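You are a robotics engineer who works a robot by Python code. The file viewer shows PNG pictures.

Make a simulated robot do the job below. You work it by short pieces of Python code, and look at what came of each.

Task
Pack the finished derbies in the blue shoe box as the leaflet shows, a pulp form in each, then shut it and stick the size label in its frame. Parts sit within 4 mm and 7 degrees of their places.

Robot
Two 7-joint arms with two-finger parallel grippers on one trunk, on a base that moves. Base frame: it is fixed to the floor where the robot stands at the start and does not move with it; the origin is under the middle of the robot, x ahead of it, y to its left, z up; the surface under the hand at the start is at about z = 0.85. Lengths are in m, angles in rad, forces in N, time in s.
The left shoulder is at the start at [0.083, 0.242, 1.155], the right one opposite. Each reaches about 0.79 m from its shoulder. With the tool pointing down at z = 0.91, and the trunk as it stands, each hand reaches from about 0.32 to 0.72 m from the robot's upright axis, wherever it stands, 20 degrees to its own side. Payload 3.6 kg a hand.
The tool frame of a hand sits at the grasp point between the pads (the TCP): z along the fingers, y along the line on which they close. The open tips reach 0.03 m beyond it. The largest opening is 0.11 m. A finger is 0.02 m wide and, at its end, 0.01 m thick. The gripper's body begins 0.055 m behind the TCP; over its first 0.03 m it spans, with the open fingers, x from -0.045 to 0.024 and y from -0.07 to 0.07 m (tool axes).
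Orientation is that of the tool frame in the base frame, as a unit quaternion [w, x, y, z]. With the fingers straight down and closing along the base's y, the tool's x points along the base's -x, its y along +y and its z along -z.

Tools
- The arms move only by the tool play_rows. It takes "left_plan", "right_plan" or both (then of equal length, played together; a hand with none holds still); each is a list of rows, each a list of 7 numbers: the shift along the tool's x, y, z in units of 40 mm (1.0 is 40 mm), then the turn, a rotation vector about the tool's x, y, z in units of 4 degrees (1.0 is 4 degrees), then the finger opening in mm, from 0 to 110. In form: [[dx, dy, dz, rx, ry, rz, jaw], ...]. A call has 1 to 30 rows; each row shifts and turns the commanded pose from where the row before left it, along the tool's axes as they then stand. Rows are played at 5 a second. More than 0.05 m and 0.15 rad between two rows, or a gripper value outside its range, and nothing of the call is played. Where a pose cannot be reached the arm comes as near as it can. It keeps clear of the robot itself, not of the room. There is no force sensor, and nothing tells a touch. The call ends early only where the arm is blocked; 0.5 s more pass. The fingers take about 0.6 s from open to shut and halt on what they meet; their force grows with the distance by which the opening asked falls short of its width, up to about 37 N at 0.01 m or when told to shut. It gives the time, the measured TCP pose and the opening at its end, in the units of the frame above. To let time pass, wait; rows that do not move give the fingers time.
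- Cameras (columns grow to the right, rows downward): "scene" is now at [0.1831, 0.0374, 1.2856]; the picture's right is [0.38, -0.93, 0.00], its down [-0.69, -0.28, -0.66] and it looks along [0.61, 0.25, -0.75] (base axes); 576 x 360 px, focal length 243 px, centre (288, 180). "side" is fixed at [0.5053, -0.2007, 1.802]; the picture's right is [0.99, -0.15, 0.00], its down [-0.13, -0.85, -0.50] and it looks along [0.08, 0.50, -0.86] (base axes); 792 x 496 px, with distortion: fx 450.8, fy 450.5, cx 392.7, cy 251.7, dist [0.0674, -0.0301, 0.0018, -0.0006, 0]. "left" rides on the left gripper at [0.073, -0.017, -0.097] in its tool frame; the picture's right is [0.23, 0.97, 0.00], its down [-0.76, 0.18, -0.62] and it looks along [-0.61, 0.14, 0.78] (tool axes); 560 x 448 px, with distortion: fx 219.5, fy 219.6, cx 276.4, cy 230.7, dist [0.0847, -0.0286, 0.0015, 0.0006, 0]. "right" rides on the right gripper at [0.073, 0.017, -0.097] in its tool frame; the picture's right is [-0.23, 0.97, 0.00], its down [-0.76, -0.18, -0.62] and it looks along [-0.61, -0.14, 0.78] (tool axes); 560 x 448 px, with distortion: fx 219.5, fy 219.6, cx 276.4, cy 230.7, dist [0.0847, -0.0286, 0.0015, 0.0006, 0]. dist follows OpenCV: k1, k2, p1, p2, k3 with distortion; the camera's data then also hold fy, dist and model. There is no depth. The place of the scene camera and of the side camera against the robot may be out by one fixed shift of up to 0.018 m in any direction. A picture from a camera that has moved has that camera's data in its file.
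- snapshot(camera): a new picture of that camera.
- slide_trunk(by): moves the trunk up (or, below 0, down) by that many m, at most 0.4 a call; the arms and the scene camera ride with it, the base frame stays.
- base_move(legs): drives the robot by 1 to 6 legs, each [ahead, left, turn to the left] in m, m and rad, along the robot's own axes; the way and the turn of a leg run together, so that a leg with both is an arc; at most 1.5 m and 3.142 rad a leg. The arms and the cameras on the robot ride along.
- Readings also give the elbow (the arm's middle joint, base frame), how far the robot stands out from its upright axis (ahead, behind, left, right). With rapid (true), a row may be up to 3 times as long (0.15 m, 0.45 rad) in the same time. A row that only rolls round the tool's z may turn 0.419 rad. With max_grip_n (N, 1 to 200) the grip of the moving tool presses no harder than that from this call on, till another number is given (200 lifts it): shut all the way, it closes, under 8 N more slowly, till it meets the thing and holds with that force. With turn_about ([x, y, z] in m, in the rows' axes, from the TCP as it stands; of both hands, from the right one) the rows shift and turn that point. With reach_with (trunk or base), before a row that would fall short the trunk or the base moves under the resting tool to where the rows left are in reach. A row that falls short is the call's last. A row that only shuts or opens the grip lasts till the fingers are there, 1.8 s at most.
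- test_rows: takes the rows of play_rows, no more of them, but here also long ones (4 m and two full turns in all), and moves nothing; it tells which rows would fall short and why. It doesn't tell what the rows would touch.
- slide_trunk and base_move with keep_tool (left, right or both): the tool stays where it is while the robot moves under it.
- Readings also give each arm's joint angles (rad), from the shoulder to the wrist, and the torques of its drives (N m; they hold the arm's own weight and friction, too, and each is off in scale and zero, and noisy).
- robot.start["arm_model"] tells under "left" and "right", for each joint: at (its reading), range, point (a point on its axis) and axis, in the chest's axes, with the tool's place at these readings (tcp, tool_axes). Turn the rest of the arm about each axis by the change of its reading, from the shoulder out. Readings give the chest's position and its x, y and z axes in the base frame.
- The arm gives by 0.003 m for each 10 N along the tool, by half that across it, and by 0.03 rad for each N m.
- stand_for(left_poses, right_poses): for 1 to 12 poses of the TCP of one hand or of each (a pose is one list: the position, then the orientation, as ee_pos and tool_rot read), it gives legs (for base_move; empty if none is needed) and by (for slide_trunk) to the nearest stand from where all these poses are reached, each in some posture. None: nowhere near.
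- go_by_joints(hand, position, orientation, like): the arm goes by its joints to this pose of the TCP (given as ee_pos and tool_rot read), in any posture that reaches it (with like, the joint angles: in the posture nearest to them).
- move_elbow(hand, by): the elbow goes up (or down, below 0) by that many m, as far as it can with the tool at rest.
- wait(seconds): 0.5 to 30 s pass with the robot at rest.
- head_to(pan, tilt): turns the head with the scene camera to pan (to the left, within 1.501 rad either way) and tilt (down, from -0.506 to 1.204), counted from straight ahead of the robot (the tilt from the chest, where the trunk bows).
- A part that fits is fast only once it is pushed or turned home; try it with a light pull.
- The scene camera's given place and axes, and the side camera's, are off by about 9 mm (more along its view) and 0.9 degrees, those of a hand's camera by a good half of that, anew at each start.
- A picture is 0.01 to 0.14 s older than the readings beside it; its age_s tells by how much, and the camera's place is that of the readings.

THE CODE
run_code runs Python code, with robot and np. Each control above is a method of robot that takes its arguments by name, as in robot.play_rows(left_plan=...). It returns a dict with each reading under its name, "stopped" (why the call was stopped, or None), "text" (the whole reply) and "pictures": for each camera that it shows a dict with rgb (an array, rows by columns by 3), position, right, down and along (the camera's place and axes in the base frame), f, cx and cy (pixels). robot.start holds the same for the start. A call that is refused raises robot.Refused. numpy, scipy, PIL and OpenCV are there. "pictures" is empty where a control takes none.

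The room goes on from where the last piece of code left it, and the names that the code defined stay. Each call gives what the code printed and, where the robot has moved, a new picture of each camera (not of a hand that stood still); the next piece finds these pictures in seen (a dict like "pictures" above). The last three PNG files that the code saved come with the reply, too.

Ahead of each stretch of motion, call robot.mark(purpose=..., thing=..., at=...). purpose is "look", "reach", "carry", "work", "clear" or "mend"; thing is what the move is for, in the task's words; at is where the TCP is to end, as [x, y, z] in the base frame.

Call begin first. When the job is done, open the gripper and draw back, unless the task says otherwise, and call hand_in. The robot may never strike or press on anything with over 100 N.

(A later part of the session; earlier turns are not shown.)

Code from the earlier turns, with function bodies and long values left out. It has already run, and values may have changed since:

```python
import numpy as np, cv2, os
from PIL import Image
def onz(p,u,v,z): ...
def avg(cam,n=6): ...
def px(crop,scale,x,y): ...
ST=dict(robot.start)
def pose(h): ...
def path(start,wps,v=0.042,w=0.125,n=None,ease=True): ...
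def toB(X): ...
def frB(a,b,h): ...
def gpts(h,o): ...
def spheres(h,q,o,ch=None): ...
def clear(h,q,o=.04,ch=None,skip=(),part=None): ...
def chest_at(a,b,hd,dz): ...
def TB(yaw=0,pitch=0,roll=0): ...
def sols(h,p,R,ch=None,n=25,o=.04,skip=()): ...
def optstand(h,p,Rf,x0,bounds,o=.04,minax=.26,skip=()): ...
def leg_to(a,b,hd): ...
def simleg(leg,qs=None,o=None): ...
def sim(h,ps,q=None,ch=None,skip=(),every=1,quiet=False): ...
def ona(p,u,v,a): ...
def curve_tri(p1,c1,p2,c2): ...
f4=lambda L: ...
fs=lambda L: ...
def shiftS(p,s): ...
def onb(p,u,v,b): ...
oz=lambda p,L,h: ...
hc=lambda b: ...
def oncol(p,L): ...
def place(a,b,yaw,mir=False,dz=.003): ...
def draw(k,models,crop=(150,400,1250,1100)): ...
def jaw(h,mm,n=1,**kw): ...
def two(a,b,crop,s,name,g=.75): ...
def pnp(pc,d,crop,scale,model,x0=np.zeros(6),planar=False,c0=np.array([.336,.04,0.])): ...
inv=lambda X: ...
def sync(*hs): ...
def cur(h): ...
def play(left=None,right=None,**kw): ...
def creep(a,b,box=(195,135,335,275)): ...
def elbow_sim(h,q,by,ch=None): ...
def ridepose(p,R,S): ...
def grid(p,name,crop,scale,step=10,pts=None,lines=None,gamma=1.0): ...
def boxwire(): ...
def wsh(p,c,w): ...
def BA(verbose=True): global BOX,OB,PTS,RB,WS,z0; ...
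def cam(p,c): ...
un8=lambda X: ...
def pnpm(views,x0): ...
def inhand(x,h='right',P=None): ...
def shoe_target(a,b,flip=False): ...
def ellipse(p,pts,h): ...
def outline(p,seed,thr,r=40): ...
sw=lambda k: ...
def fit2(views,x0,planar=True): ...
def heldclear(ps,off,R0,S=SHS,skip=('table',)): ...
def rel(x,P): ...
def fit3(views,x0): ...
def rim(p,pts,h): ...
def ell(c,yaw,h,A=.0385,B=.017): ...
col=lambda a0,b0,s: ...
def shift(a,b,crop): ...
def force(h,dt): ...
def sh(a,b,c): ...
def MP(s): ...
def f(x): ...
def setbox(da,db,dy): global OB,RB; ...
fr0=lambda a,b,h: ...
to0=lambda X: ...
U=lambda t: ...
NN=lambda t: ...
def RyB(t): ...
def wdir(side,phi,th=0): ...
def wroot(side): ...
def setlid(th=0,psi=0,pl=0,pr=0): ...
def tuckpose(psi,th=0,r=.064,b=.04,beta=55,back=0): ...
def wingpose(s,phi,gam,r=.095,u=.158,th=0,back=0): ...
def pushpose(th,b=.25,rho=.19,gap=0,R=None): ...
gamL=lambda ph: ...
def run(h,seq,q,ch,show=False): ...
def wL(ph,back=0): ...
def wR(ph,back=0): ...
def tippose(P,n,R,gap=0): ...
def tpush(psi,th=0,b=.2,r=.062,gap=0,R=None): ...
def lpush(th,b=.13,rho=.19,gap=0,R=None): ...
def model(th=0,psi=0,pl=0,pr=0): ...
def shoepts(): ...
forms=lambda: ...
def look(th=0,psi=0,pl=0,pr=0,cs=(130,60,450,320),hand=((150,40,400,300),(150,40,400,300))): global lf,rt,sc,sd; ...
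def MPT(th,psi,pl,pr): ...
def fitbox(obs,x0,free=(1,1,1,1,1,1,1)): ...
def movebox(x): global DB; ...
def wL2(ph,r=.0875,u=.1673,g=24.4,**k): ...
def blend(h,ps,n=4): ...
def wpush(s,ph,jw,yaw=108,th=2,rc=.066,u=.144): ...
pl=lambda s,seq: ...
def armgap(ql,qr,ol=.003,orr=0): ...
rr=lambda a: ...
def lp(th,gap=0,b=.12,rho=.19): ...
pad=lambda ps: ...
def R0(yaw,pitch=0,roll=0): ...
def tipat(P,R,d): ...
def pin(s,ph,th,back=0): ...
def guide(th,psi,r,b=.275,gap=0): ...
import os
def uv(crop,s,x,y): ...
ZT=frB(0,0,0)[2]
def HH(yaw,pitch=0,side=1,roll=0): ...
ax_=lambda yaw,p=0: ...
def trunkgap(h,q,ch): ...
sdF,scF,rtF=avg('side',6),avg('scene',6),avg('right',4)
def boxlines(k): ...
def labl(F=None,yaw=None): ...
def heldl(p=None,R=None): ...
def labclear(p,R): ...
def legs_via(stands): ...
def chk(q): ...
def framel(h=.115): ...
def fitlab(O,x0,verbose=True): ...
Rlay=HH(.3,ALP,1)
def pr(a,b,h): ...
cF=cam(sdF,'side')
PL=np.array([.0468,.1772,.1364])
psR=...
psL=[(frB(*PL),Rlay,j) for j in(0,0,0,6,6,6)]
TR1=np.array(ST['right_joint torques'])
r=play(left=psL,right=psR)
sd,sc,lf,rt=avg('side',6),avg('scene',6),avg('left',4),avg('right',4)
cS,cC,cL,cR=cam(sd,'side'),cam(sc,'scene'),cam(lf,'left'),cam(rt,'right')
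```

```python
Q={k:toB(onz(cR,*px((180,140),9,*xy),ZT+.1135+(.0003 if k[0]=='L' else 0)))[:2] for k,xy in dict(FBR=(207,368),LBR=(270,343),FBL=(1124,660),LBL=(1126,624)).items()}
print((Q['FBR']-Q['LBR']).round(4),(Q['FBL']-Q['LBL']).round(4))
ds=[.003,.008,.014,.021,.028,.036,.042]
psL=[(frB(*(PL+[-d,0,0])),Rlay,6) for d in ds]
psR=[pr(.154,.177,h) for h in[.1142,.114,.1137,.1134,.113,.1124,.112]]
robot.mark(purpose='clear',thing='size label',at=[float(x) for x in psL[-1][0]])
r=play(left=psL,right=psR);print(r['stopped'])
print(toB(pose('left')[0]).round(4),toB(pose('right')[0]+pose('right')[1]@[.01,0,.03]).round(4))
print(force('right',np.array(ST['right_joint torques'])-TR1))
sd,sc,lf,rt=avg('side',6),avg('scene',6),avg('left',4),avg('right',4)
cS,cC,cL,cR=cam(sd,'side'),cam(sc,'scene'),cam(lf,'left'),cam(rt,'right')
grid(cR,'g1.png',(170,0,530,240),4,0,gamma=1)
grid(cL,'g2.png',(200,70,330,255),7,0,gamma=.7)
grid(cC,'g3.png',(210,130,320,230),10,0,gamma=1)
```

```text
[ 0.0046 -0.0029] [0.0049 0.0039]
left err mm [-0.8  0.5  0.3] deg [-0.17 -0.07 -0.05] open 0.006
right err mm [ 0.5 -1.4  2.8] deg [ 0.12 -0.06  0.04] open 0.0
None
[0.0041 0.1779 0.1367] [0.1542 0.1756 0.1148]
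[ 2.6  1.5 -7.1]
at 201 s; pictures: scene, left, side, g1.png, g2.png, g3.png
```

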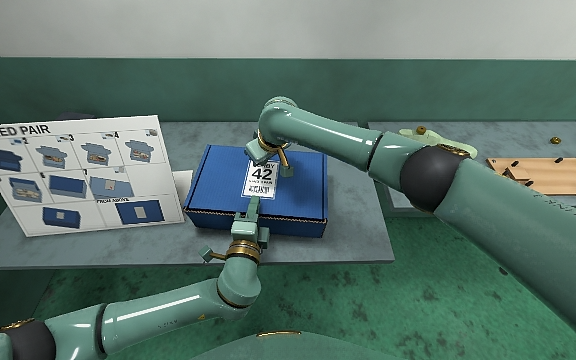

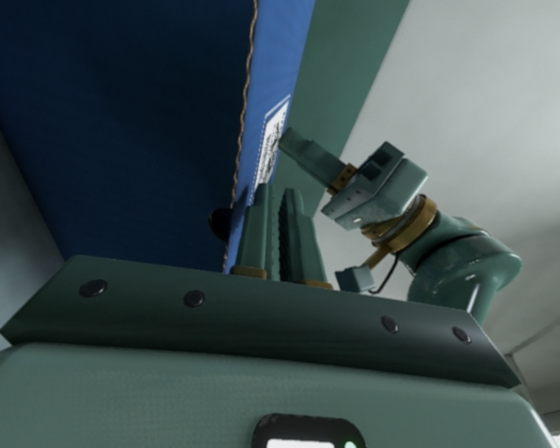

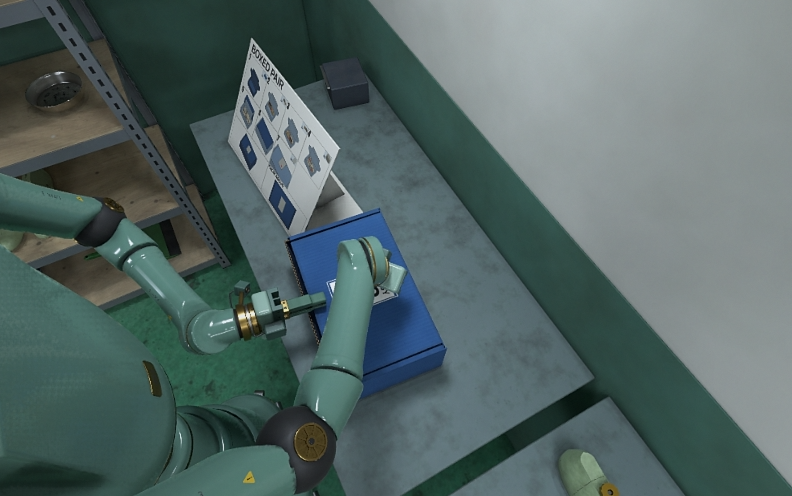

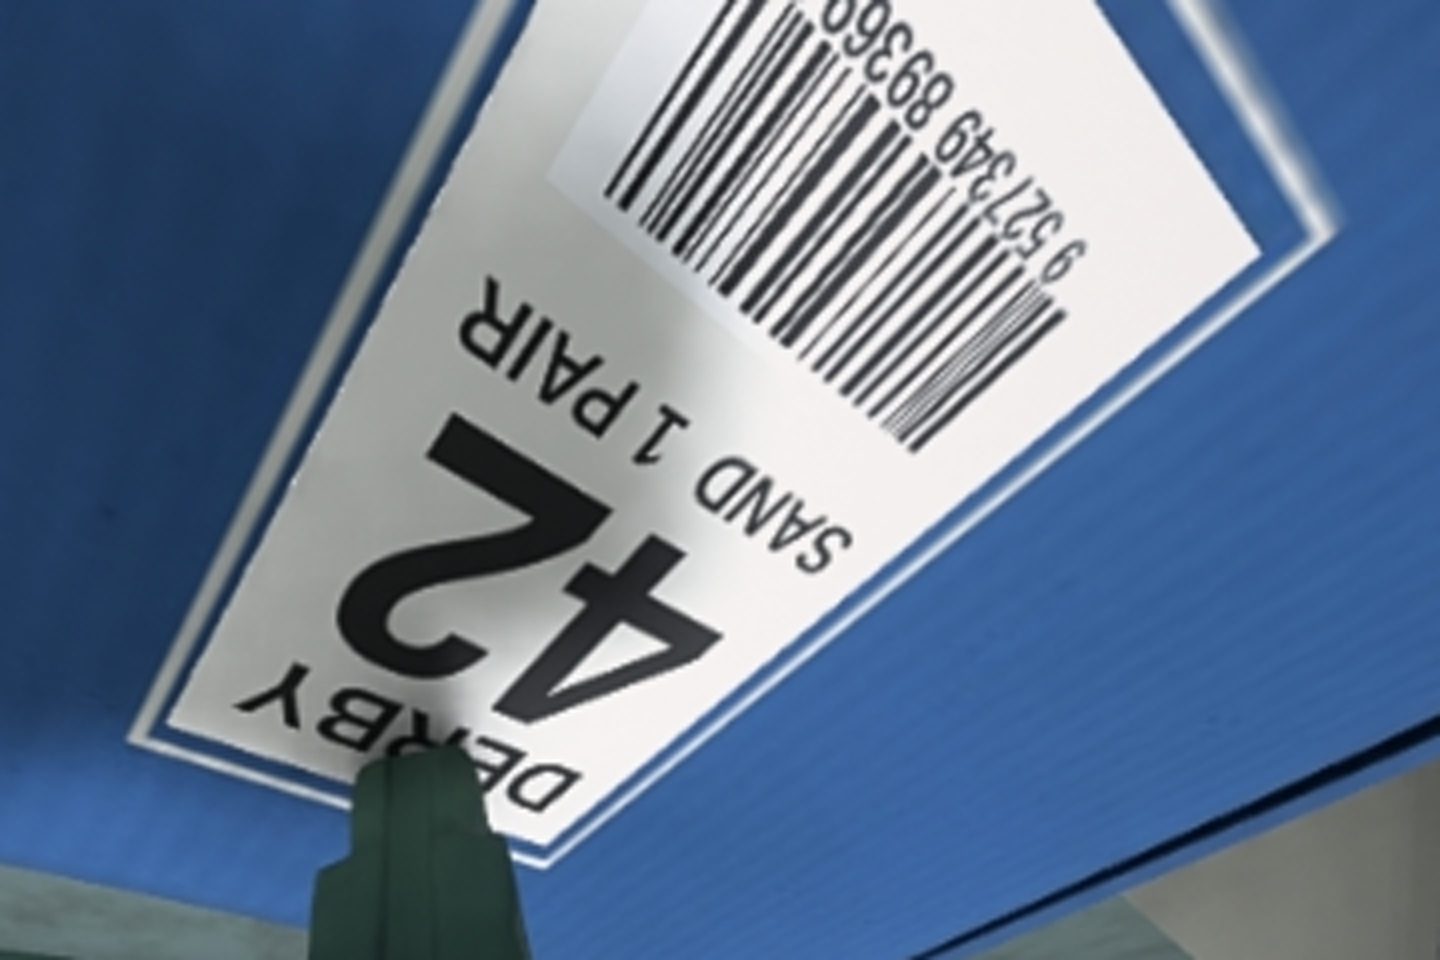

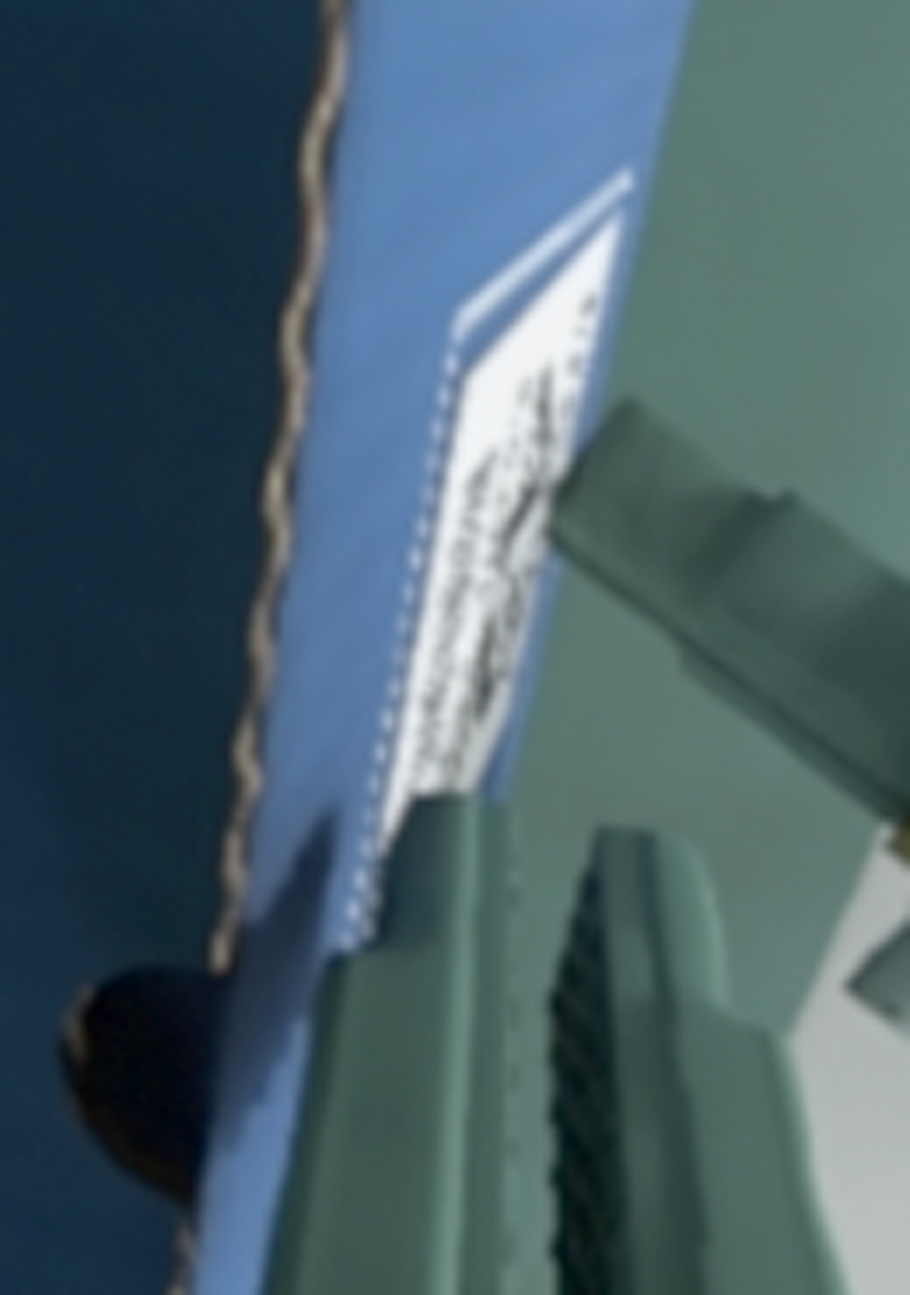

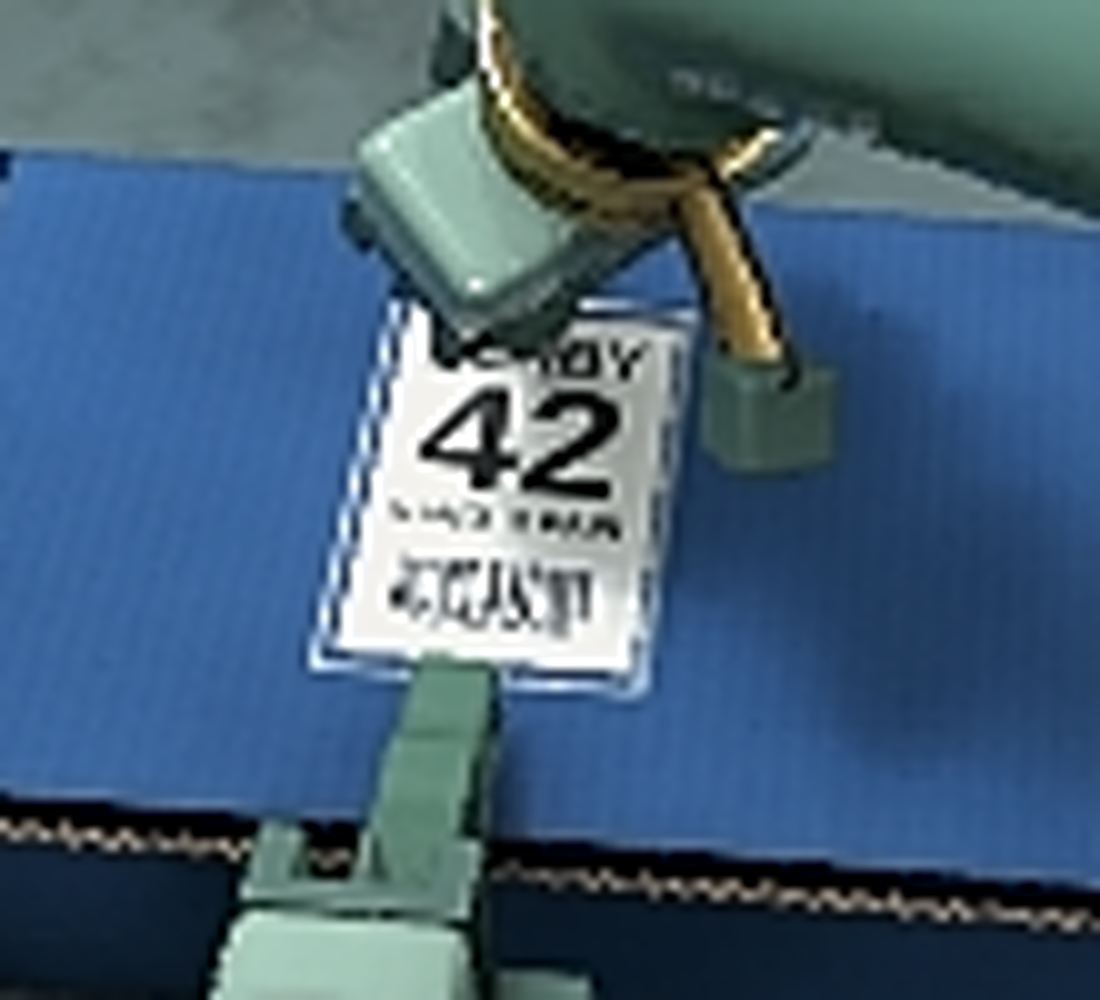

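```python
Q={k:toB(onz(cR,*px((170,0),4,*xy),ZT+.1135))[:2] for k,xy in dict(FBR=(140,737),LBR=(166,723),FBL=(543,862),LBL=(543,846),FFL=(1325,231),LFL=(1263,253)).items()}
print([(Q['F'+c]-Q['L'+c]).round(4) for c in('BR','BL','FL')])
psR=[pr(.154,.177,.118),pr(.146,.177,.124),pr(.128,.177,.126),pr(.113,.177,.123),pr(.110,.177,.118),pr(.110,.177,.114),pr(.110,.177,.111),pr(.110,.177,.111),pr(.110,.177,.111)]
psL=path(cur('left'),[(frB(-.02,.2,.15),HH(-4,11),25),(frB(-.055,.33,.2),HH(-25,20),70)],n=len(psR))
q1=sim('left',psL,every=3);q2=sim('right',psR,every=9,skip=('lid',));print(armgap(q1,q2,.07))
robot.mark(purpose='work',thing='size label',at=[float(x) for x in psR[-1][0]])
r=play(left=psL,right=psR);print(r['stopped'])
print(toB(pose('right')[0]+pose('right')[1]@[.01,0,.03]).round(4))
print(force('right',np.array(ST['right_joint torques'])-TR1))
sd,sc,lf,rt=avg('side',6),avg('scene',6),avg('left',4),avg('right',4)
cS,cC,cL,cR=cam(sd,'side'),cam(sc,'scene'),cam(lf,'left'),cam(rt,'right')
grid(cR,'g1.png',(100,0,530,290),3,0,gamma=1)
grid(cL,'g2.png',(100,0,330,290),5,0,gamma=.7)
grid(cC,'g3.png',(170,130,340,250),8,0,gamma=.8,lines=model(90,90,90,90)[:3])
```

```text
[array([ 0.0048, -0.0024]), array([0.0045, 0.0037]), array([-0.0042,  0.0033])]
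0 [-0.004  0.184  0.141] [ 0.36  0.46 -1.38  1.75 -0.69 -1.33  0.51] e0.000 clr 0.005 lid 10 elb [-0.31  0.44  0.25]
3 [-0.04   0.235  0.167] [ 0.41  0.77 -1.45  2.04 -0.64 -1.17  0.44] e0.000 clr 0.025 wF 11 elb [-0.33  0.52  0.31]
6 [-0.055  0.297  0.19 ] [ 0.52  1.09 -1.5   2.17 -0.7  -0.85  0.46] e0.000 clr 0.048 wF 11 elb [-0.35  0.59  0.38]
8 [-0.055  0.33   0.2  ] [ 0.58  1.23 -1.49  2.17 -0.81 -0.63  0.52] e0.000 clr 0.054 wF 11 elb [-0.36  0.6   0.42]
worst (np.float64(0.004853076907967157), 'lid', 10)
0 [0.153 0.176 0.15 ] [ 1.08  0.03 -1.35  0.97  1.26 -1.25  0.66] e0.000 clr 0.044 wB 10 elb [-0.06 -0.11  0.38]
8 [0.109 0.176 0.143] [ 1.03  0.1  -1.4   1.2   1.2  -1.32  0.85] e0.000 clr 0.073 wF 56 elb [-0.06 -0.13  0.37]
worst (np.float64(0.04379348308381465), 'wB', 10)
0.129
left err mm [-0.3 -1.3 -0. ] deg [ 0.05  0.15 -0.2 ] open 0.0701
right err mm [ 1.  -0.   1.6] deg [ 0.17 -0.3  -0.19] open 0.0
None
[0.1112 0.1768 0.1126]
[-0.9  0.8 -7.8]
at 204 s; pictures: scene, right, left, side, g1.png, g2.png, g3.png
```

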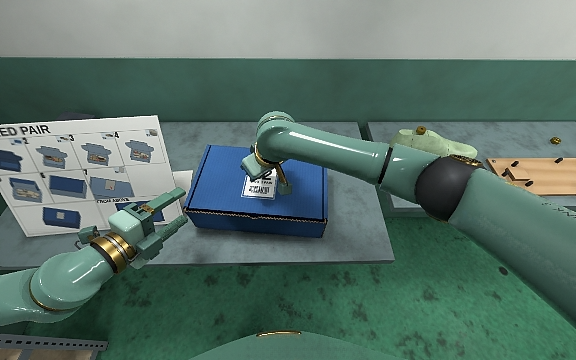

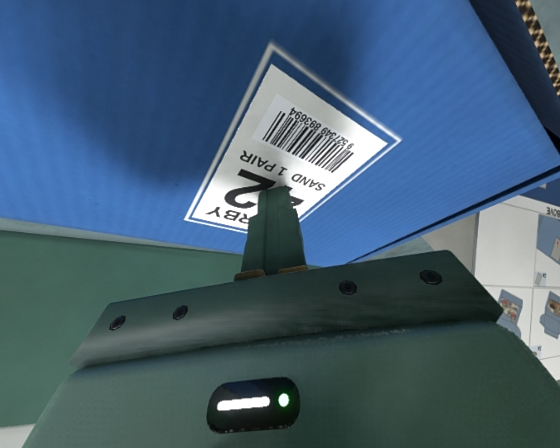

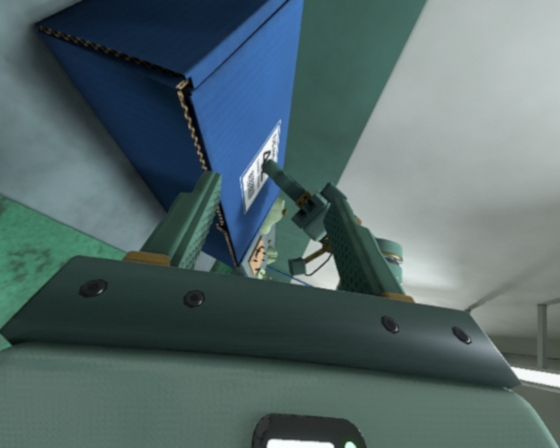

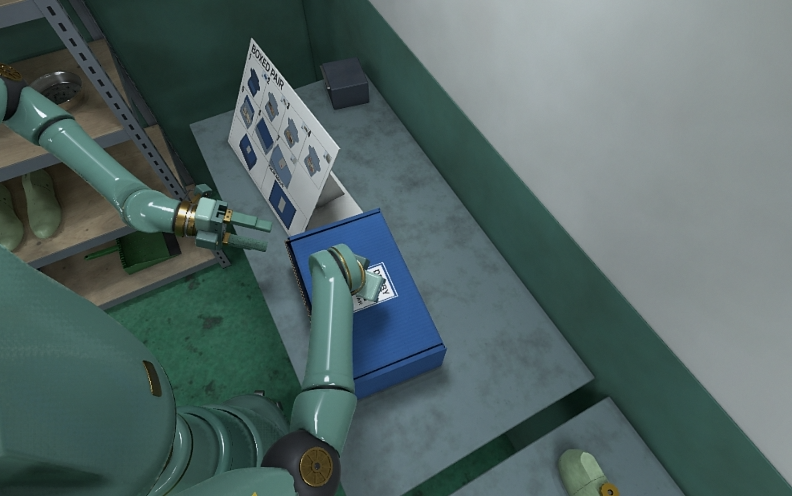

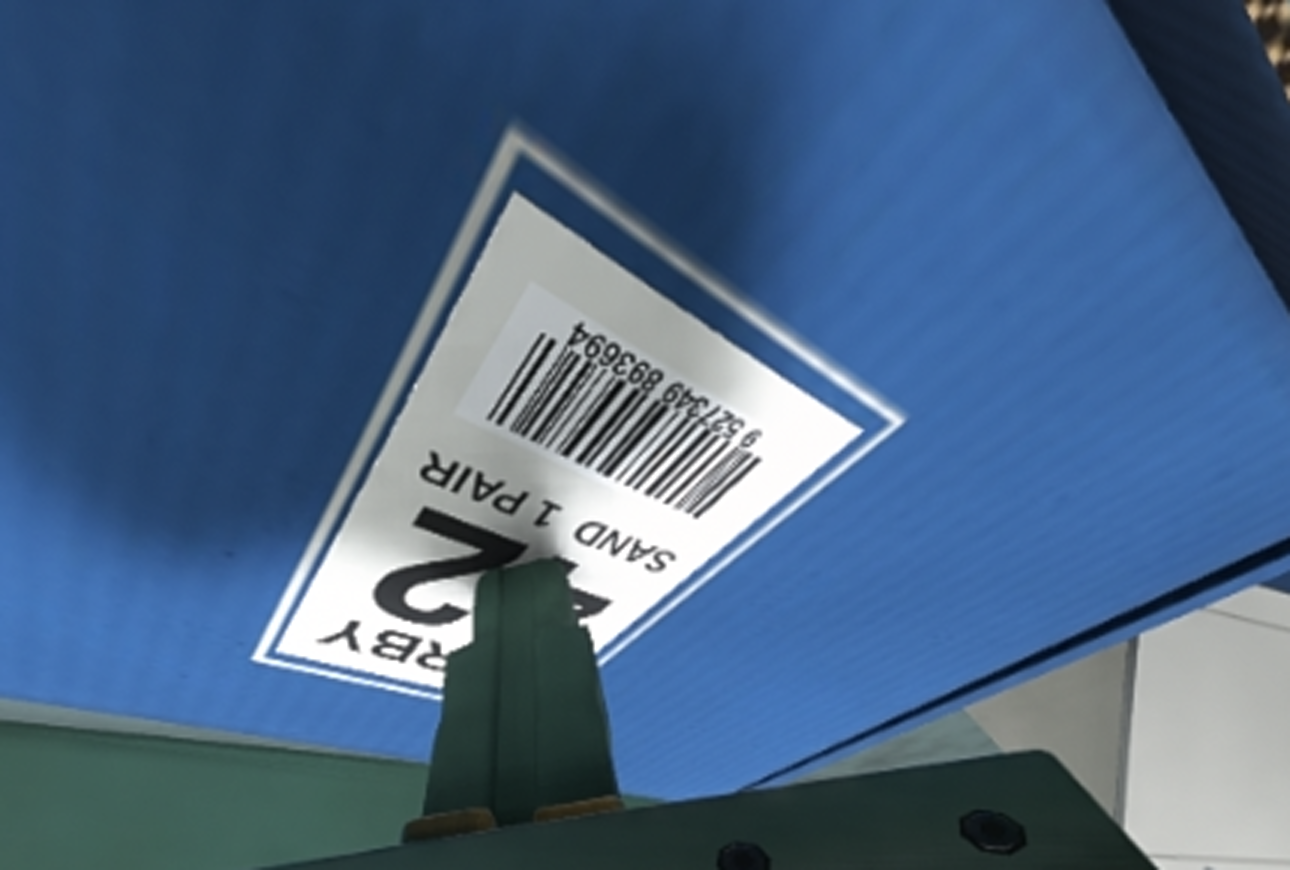

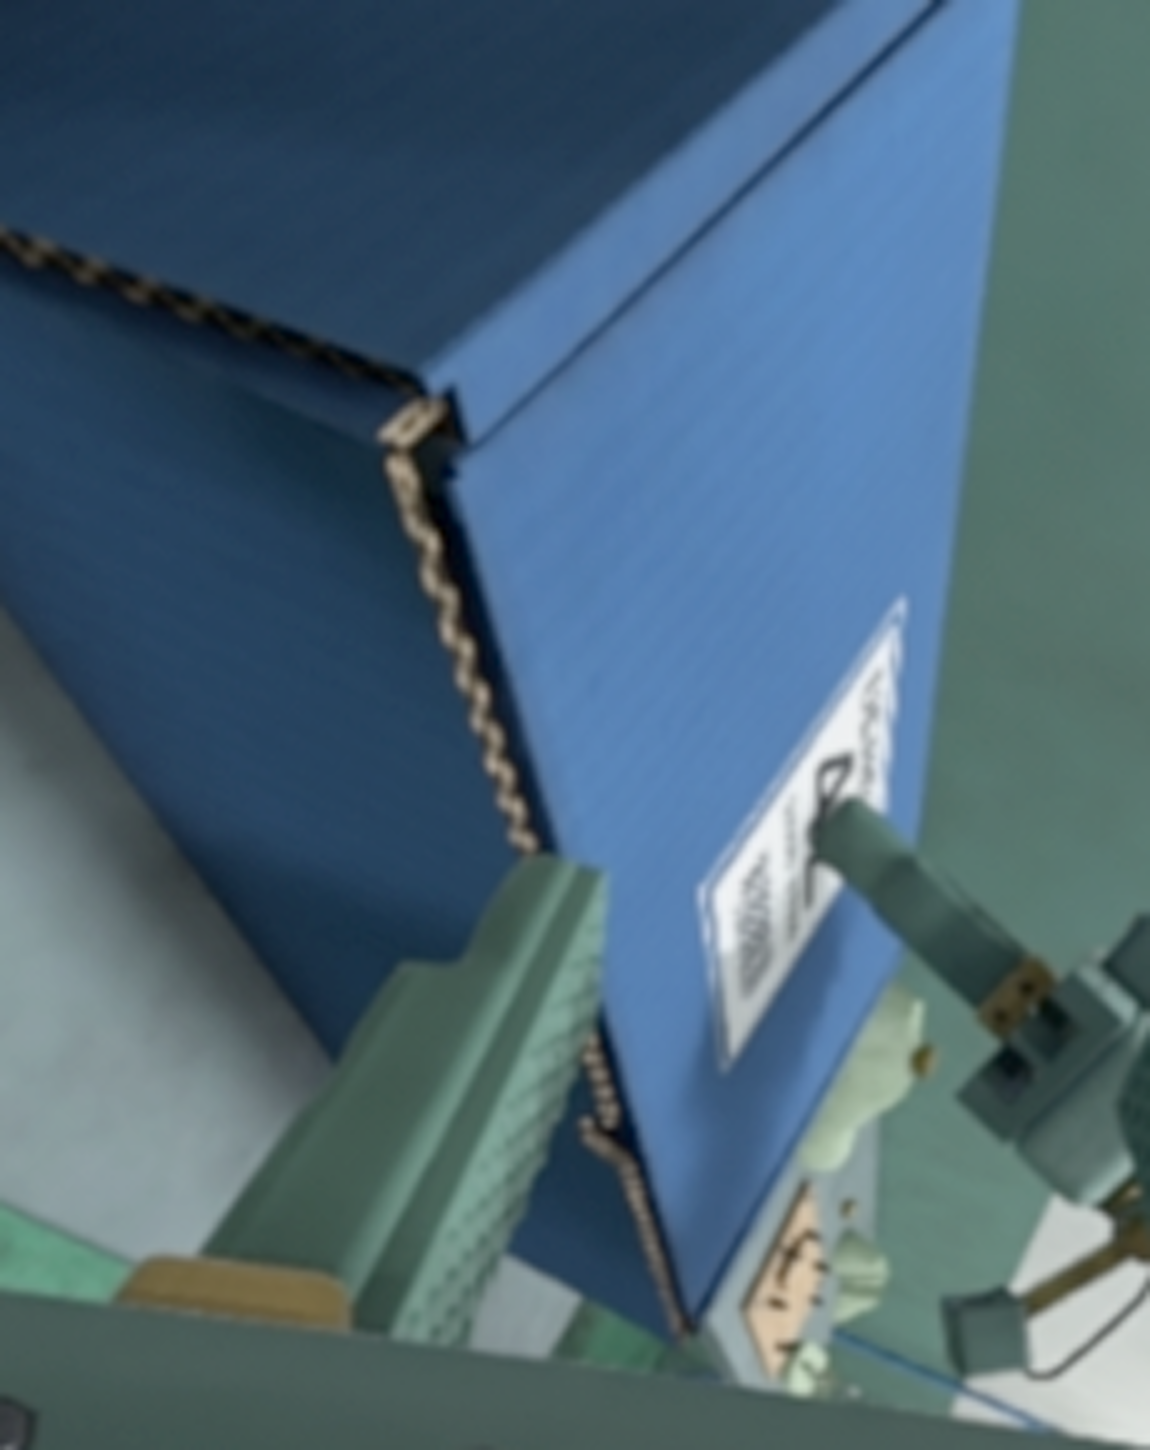

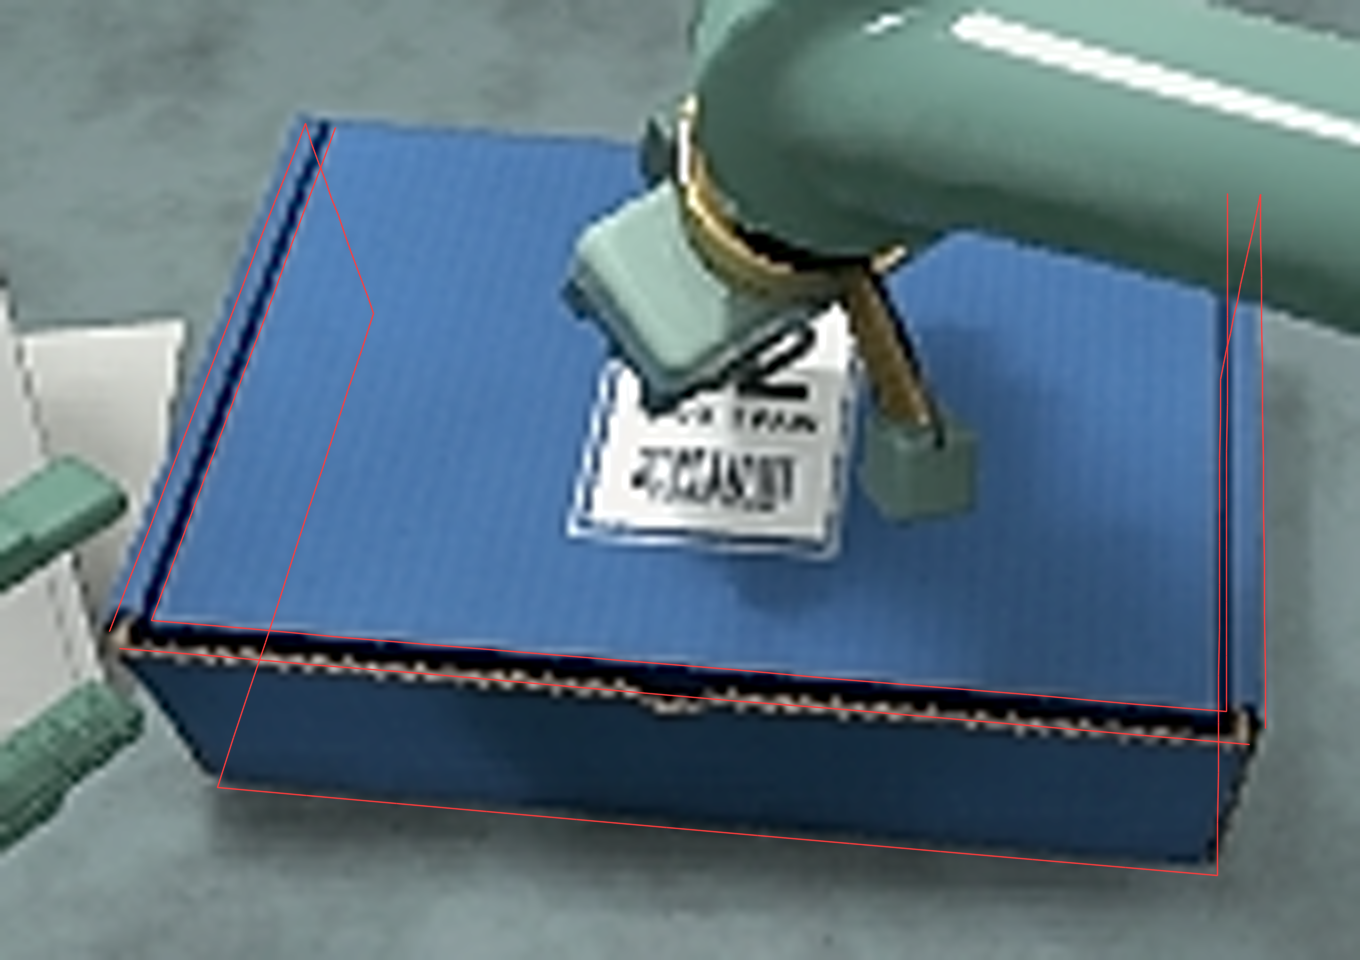

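```python
lfP,rtP=lf,rt
psR=[pr(.108,.177,.111),pr(.105,.177,.111),pr(.103,.177,.111)]
robot.mark(purpose='work',thing='size label',at=[float(x) for x in psR[-1][0]])
r=play(right=psR);print(r['stopped'])
print(toB(pose('right')[0]+pose('right')[1]@[.01,0,.03]).round(4))
print(force('right',np.array(ST['right_joint torques'])-TR1))
sd,sc,lf,rt=avg('side',6),avg('scene',6),avg('left',4),avg('right',4)
cS,cC,cL,cR=cam(sd,'side'),cam(sc,'scene'),cam(lf,'left'),cam(rt,'right')
grid(cR,'g1.png',(100,0,530,290),3,0,gamma=1)
grid(cL,'g2.png',(100,0,330,290),5,0,gamma=.7)
```

```text
right err mm [3.8 0.4 3.4] deg [ 0.4  -0.3  -0.07] open 0.0
None
[0.107  0.1767 0.1144]
[-5.3 -1.1 -7.4]
at 205 s; pictures: scene, right, side, g1.png, g2.png
```

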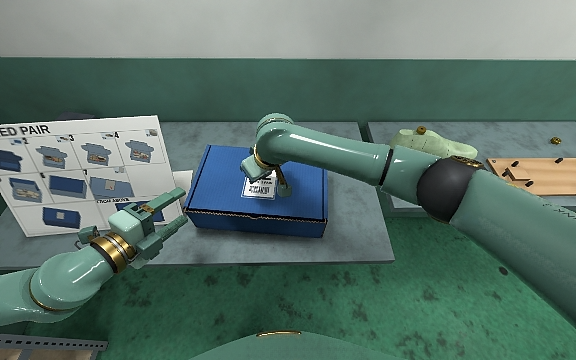

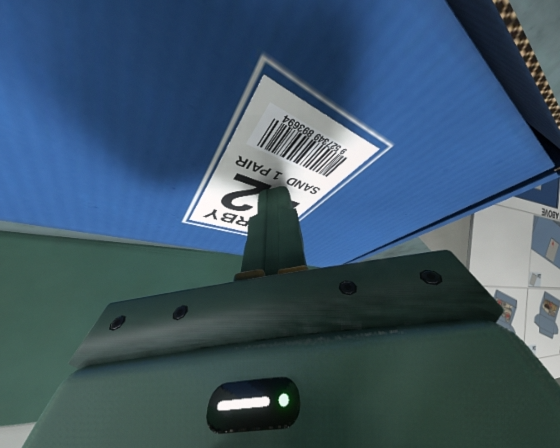

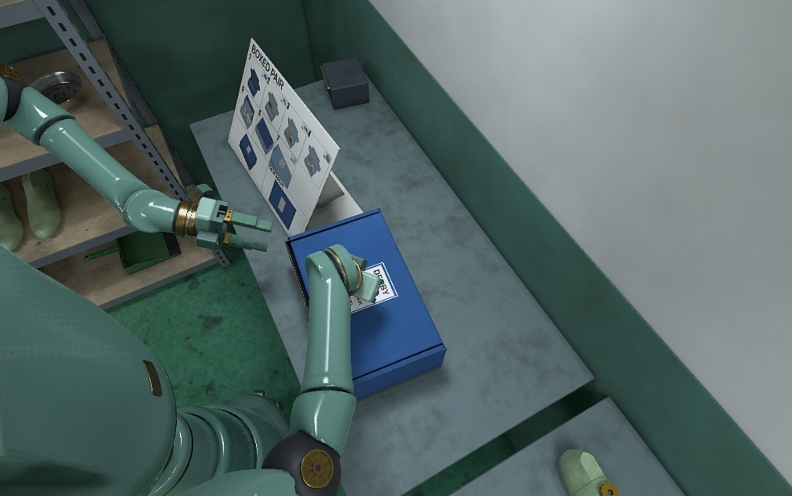

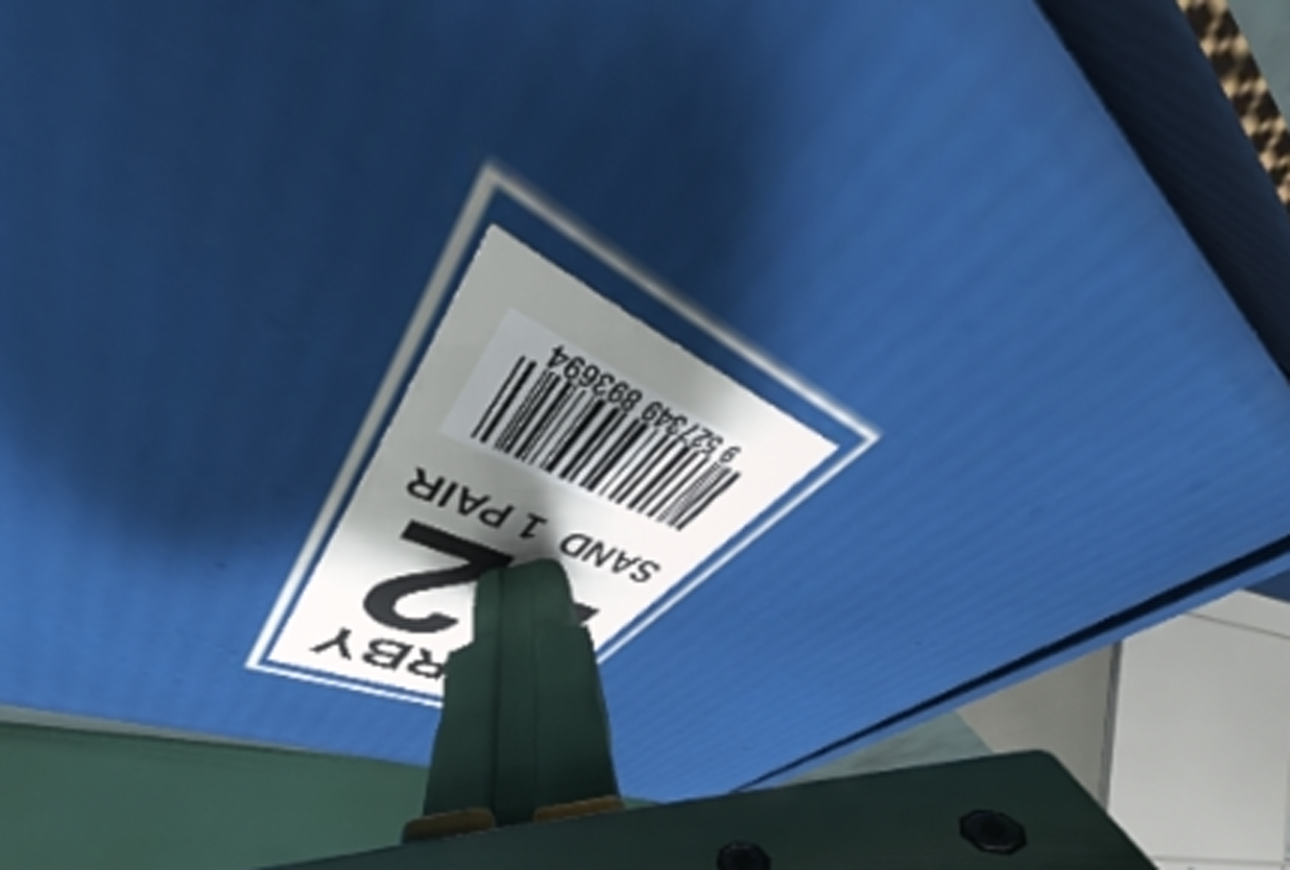

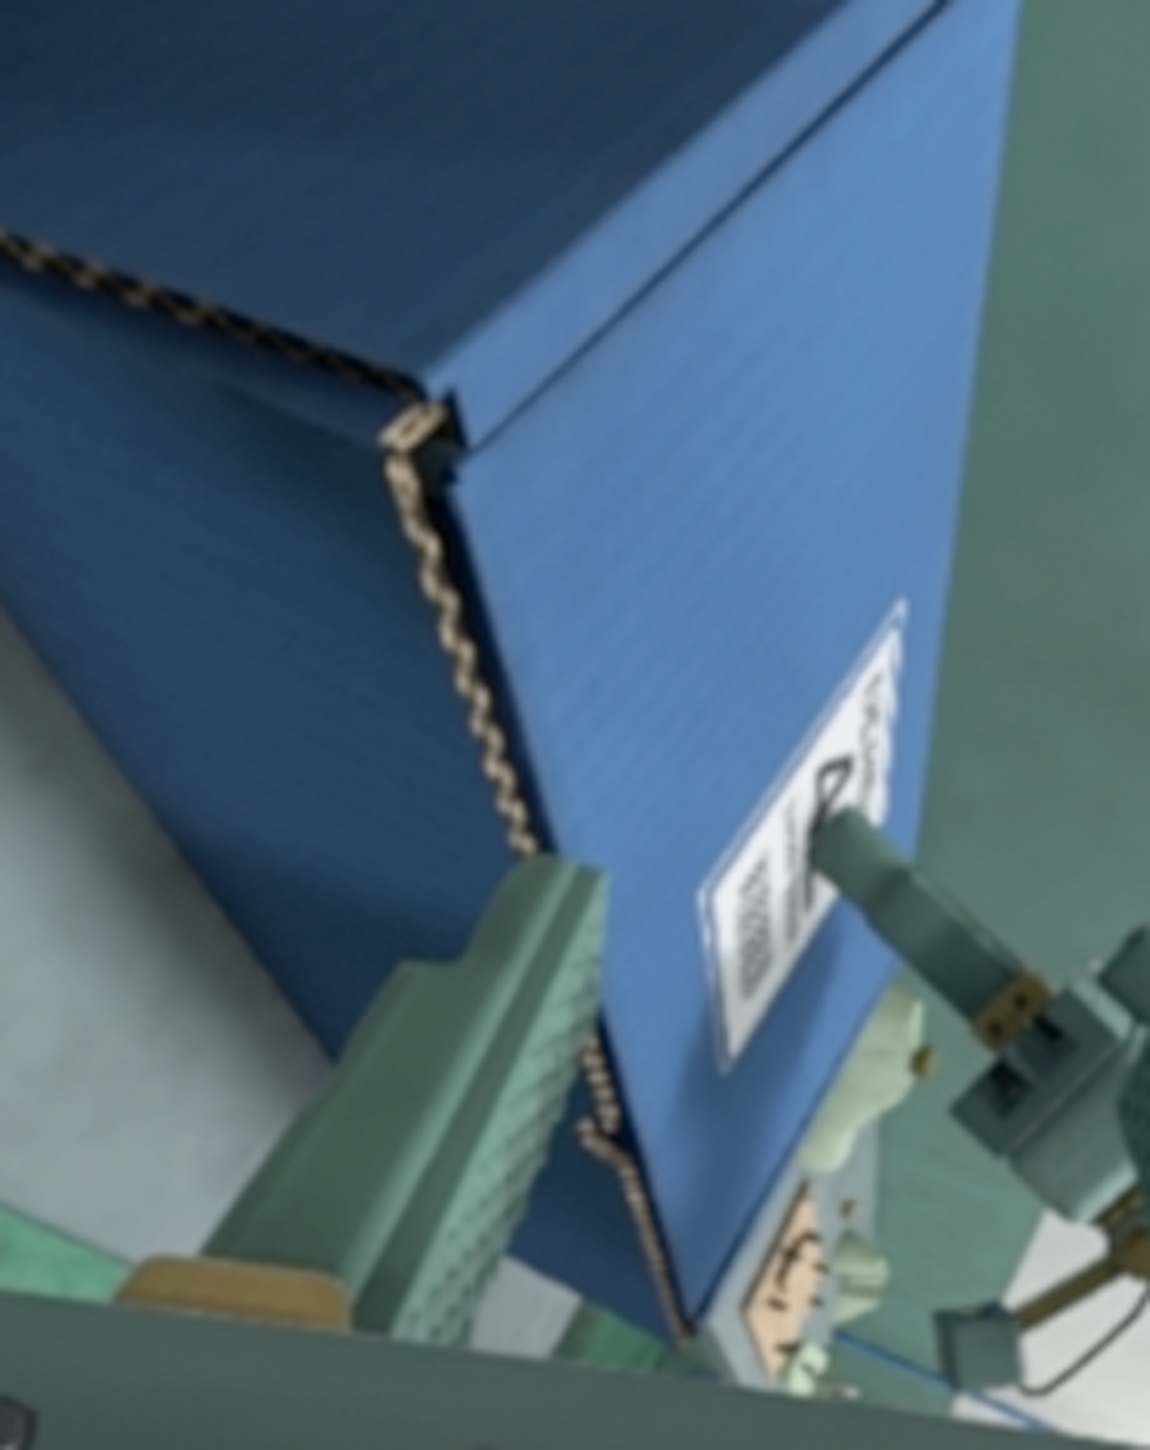

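```python
psR=[pr(.104,.177,.109),pr(.104,.177,.1072),pr(.104,.177,.1072),pr(.104,.177,.1072)]
robot.mark(purpose='work',thing='size label',at=[float(x) for x in psR[-1][0]])
r=play(right=psR);print(r['stopped'])
print(toB(pose('right')[0]+pose('right')[1]@[.01,0,.03]).round(4))
print(force('right',np.array(ST['right_joint torques'])-TR1))
lf0_=lf
sd,sc,lf,rt=avg('side',6),avg('scene',6),avg('left',4),avg('right',4)
cS,cC,cL,cR=cam(sd,'side'),cam(sc,'scene'),cam(lf,'left'),cam(rt,'right')
grid(cam(lf0_,'left'),'a.png',(160,20,300,220),5,0,gamma=.7);grid(cL,'b.png',(160,20,300,220),5,0,gamma=.7)
A,B=np.array(Image.open('a.png')),np.array(Image.open('b.png'));os.remove('a.png');os.remove('b.png')
Image.fromarray(np.hstack([A,B])).save('g1.png')
```

```text
right err mm [2.6 0.1 7. ] deg [ 0.4  -0.3  -0.07] open 0.0
None
[0.1067 0.1767 0.1142]
[ -1.7   0.5 -13. ]
at 206 s; pictures: scene, side, g1.png
```

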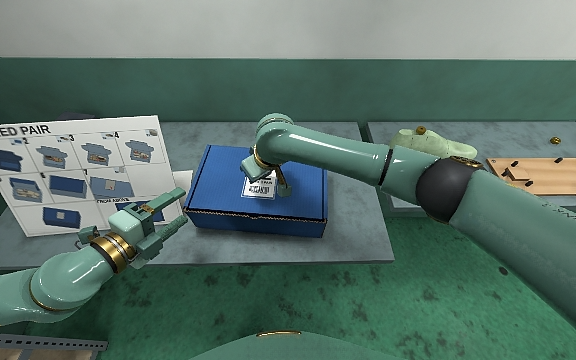

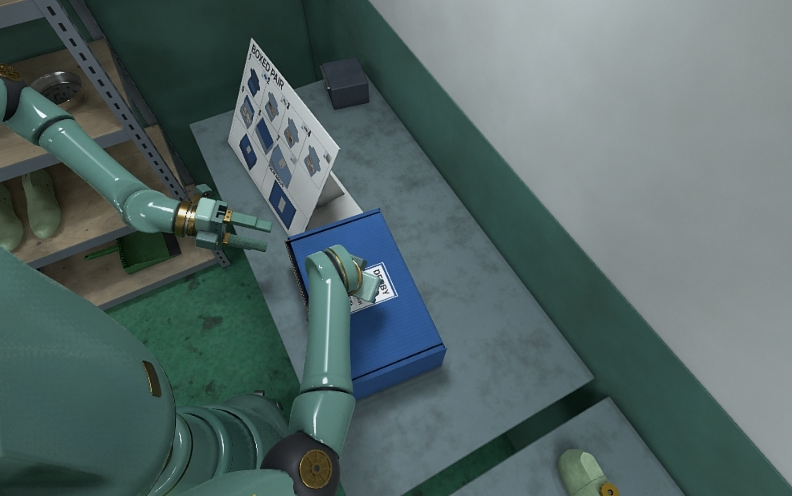

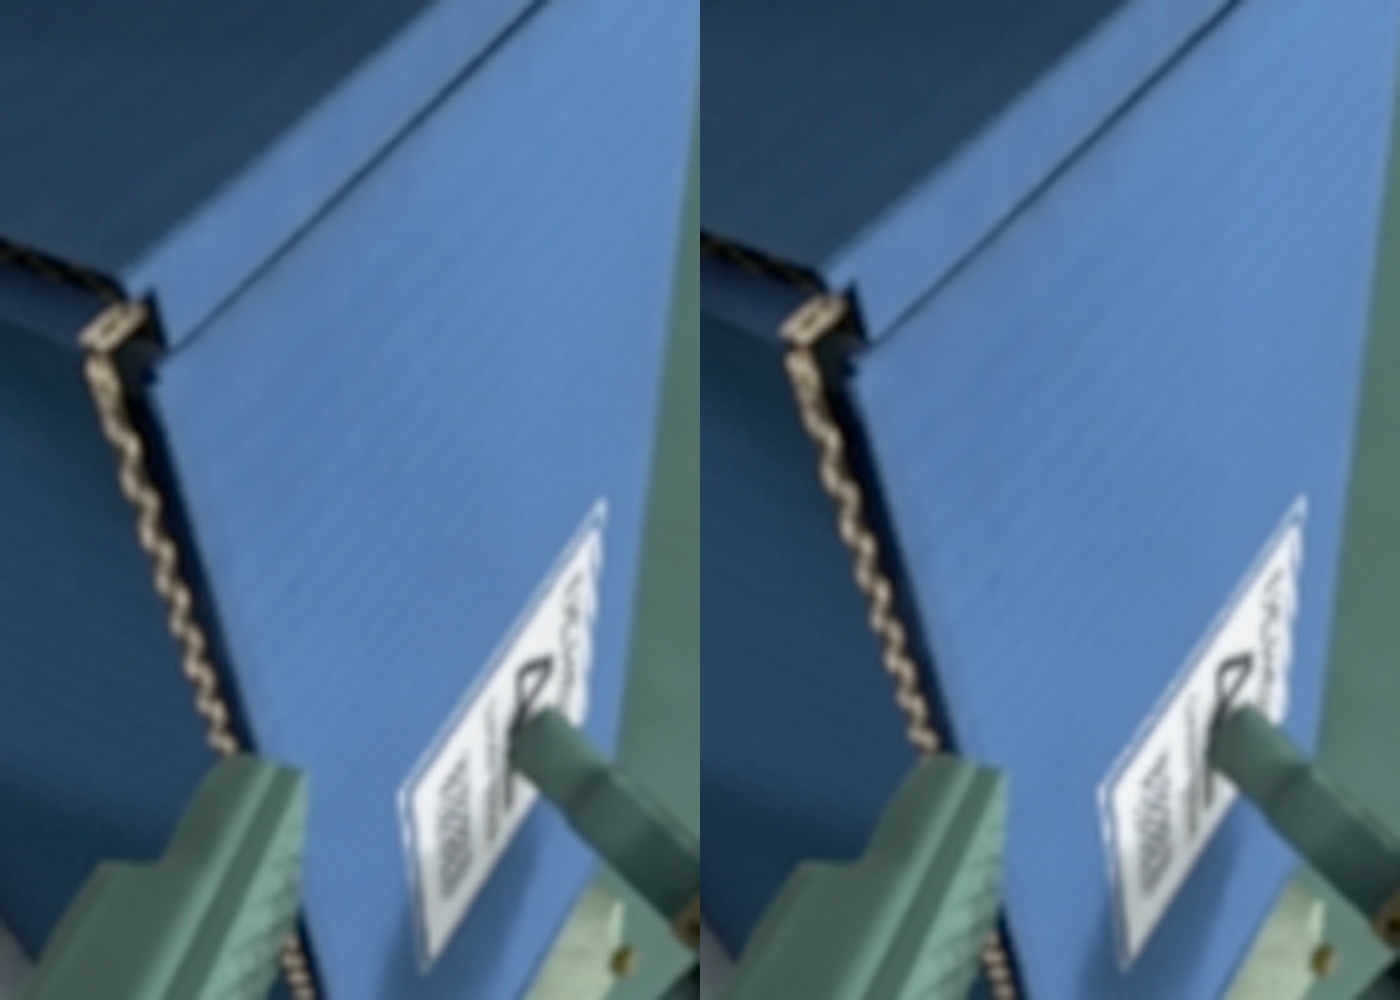

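```python
psR=[pr(.104,.177,.111),pr(.097,.177,.1118),pr(.085,.177,.1116),pr(.073,.177,.1114),pr(.066,.177,.1105),pr(.066,.177,.1075),pr(.066,.177,.1075),pr(.066,.177,.1075)]
q2=sim('right',psR,every=9,skip=('lid',));print(armgap(ST['left_joint angles'],q2,.07))
robot.mark(purpose='work',thing='size label',at=[float(x) for x in psR[-1][0]])
r=play(right=psR);print(r['stopped'])
print(toB(pose('right')[0]+pose('right')[1]@[.01,0,.03]).round(4))
print(force('right',np.array(ST['right_joint torques'])-TR1))
sd,sc,lf,rt=avg('side',6),avg('scene',6),avg('left',4),avg('right',4)
cS,cC,cL,cR=cam(sd,'side'),cam(sc,'scene'),cam(lf,'left'),cam(rt,'right')
grid(cR,'g1.png',(100,40,460,290),4,0,gamma=1)
grid(cL,'g2.png',(160,20,300,220),5,0,gamma=.7)
```

```text
0 [0.103 0.176 0.143] [ 1.02  0.11 -1.39  1.23  1.19 -1.34  0.87] e0.000 clr 0.072 wF 56 elb [-0.07 -0.14  0.36]
7 [0.065 0.176 0.139] [ 0.98  0.15 -1.42  1.39  1.14 -1.4   1.02] e0.000 clr 0.049 tuck 19 elb [-0.07 -0.15  0.35]
worst (np.float64(0.04861485194106295), 'tuck', 19)
0.109
right err mm [ 3.3 -0.9  6. ] deg [ 0.31 -0.6  -0.13] open 0.0
None
[0.0694 0.1754 0.1135]
[ -4.5   1.4 -14.5]
at 208 s; pictures: scene, right, side, g1.png, g2.png
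```

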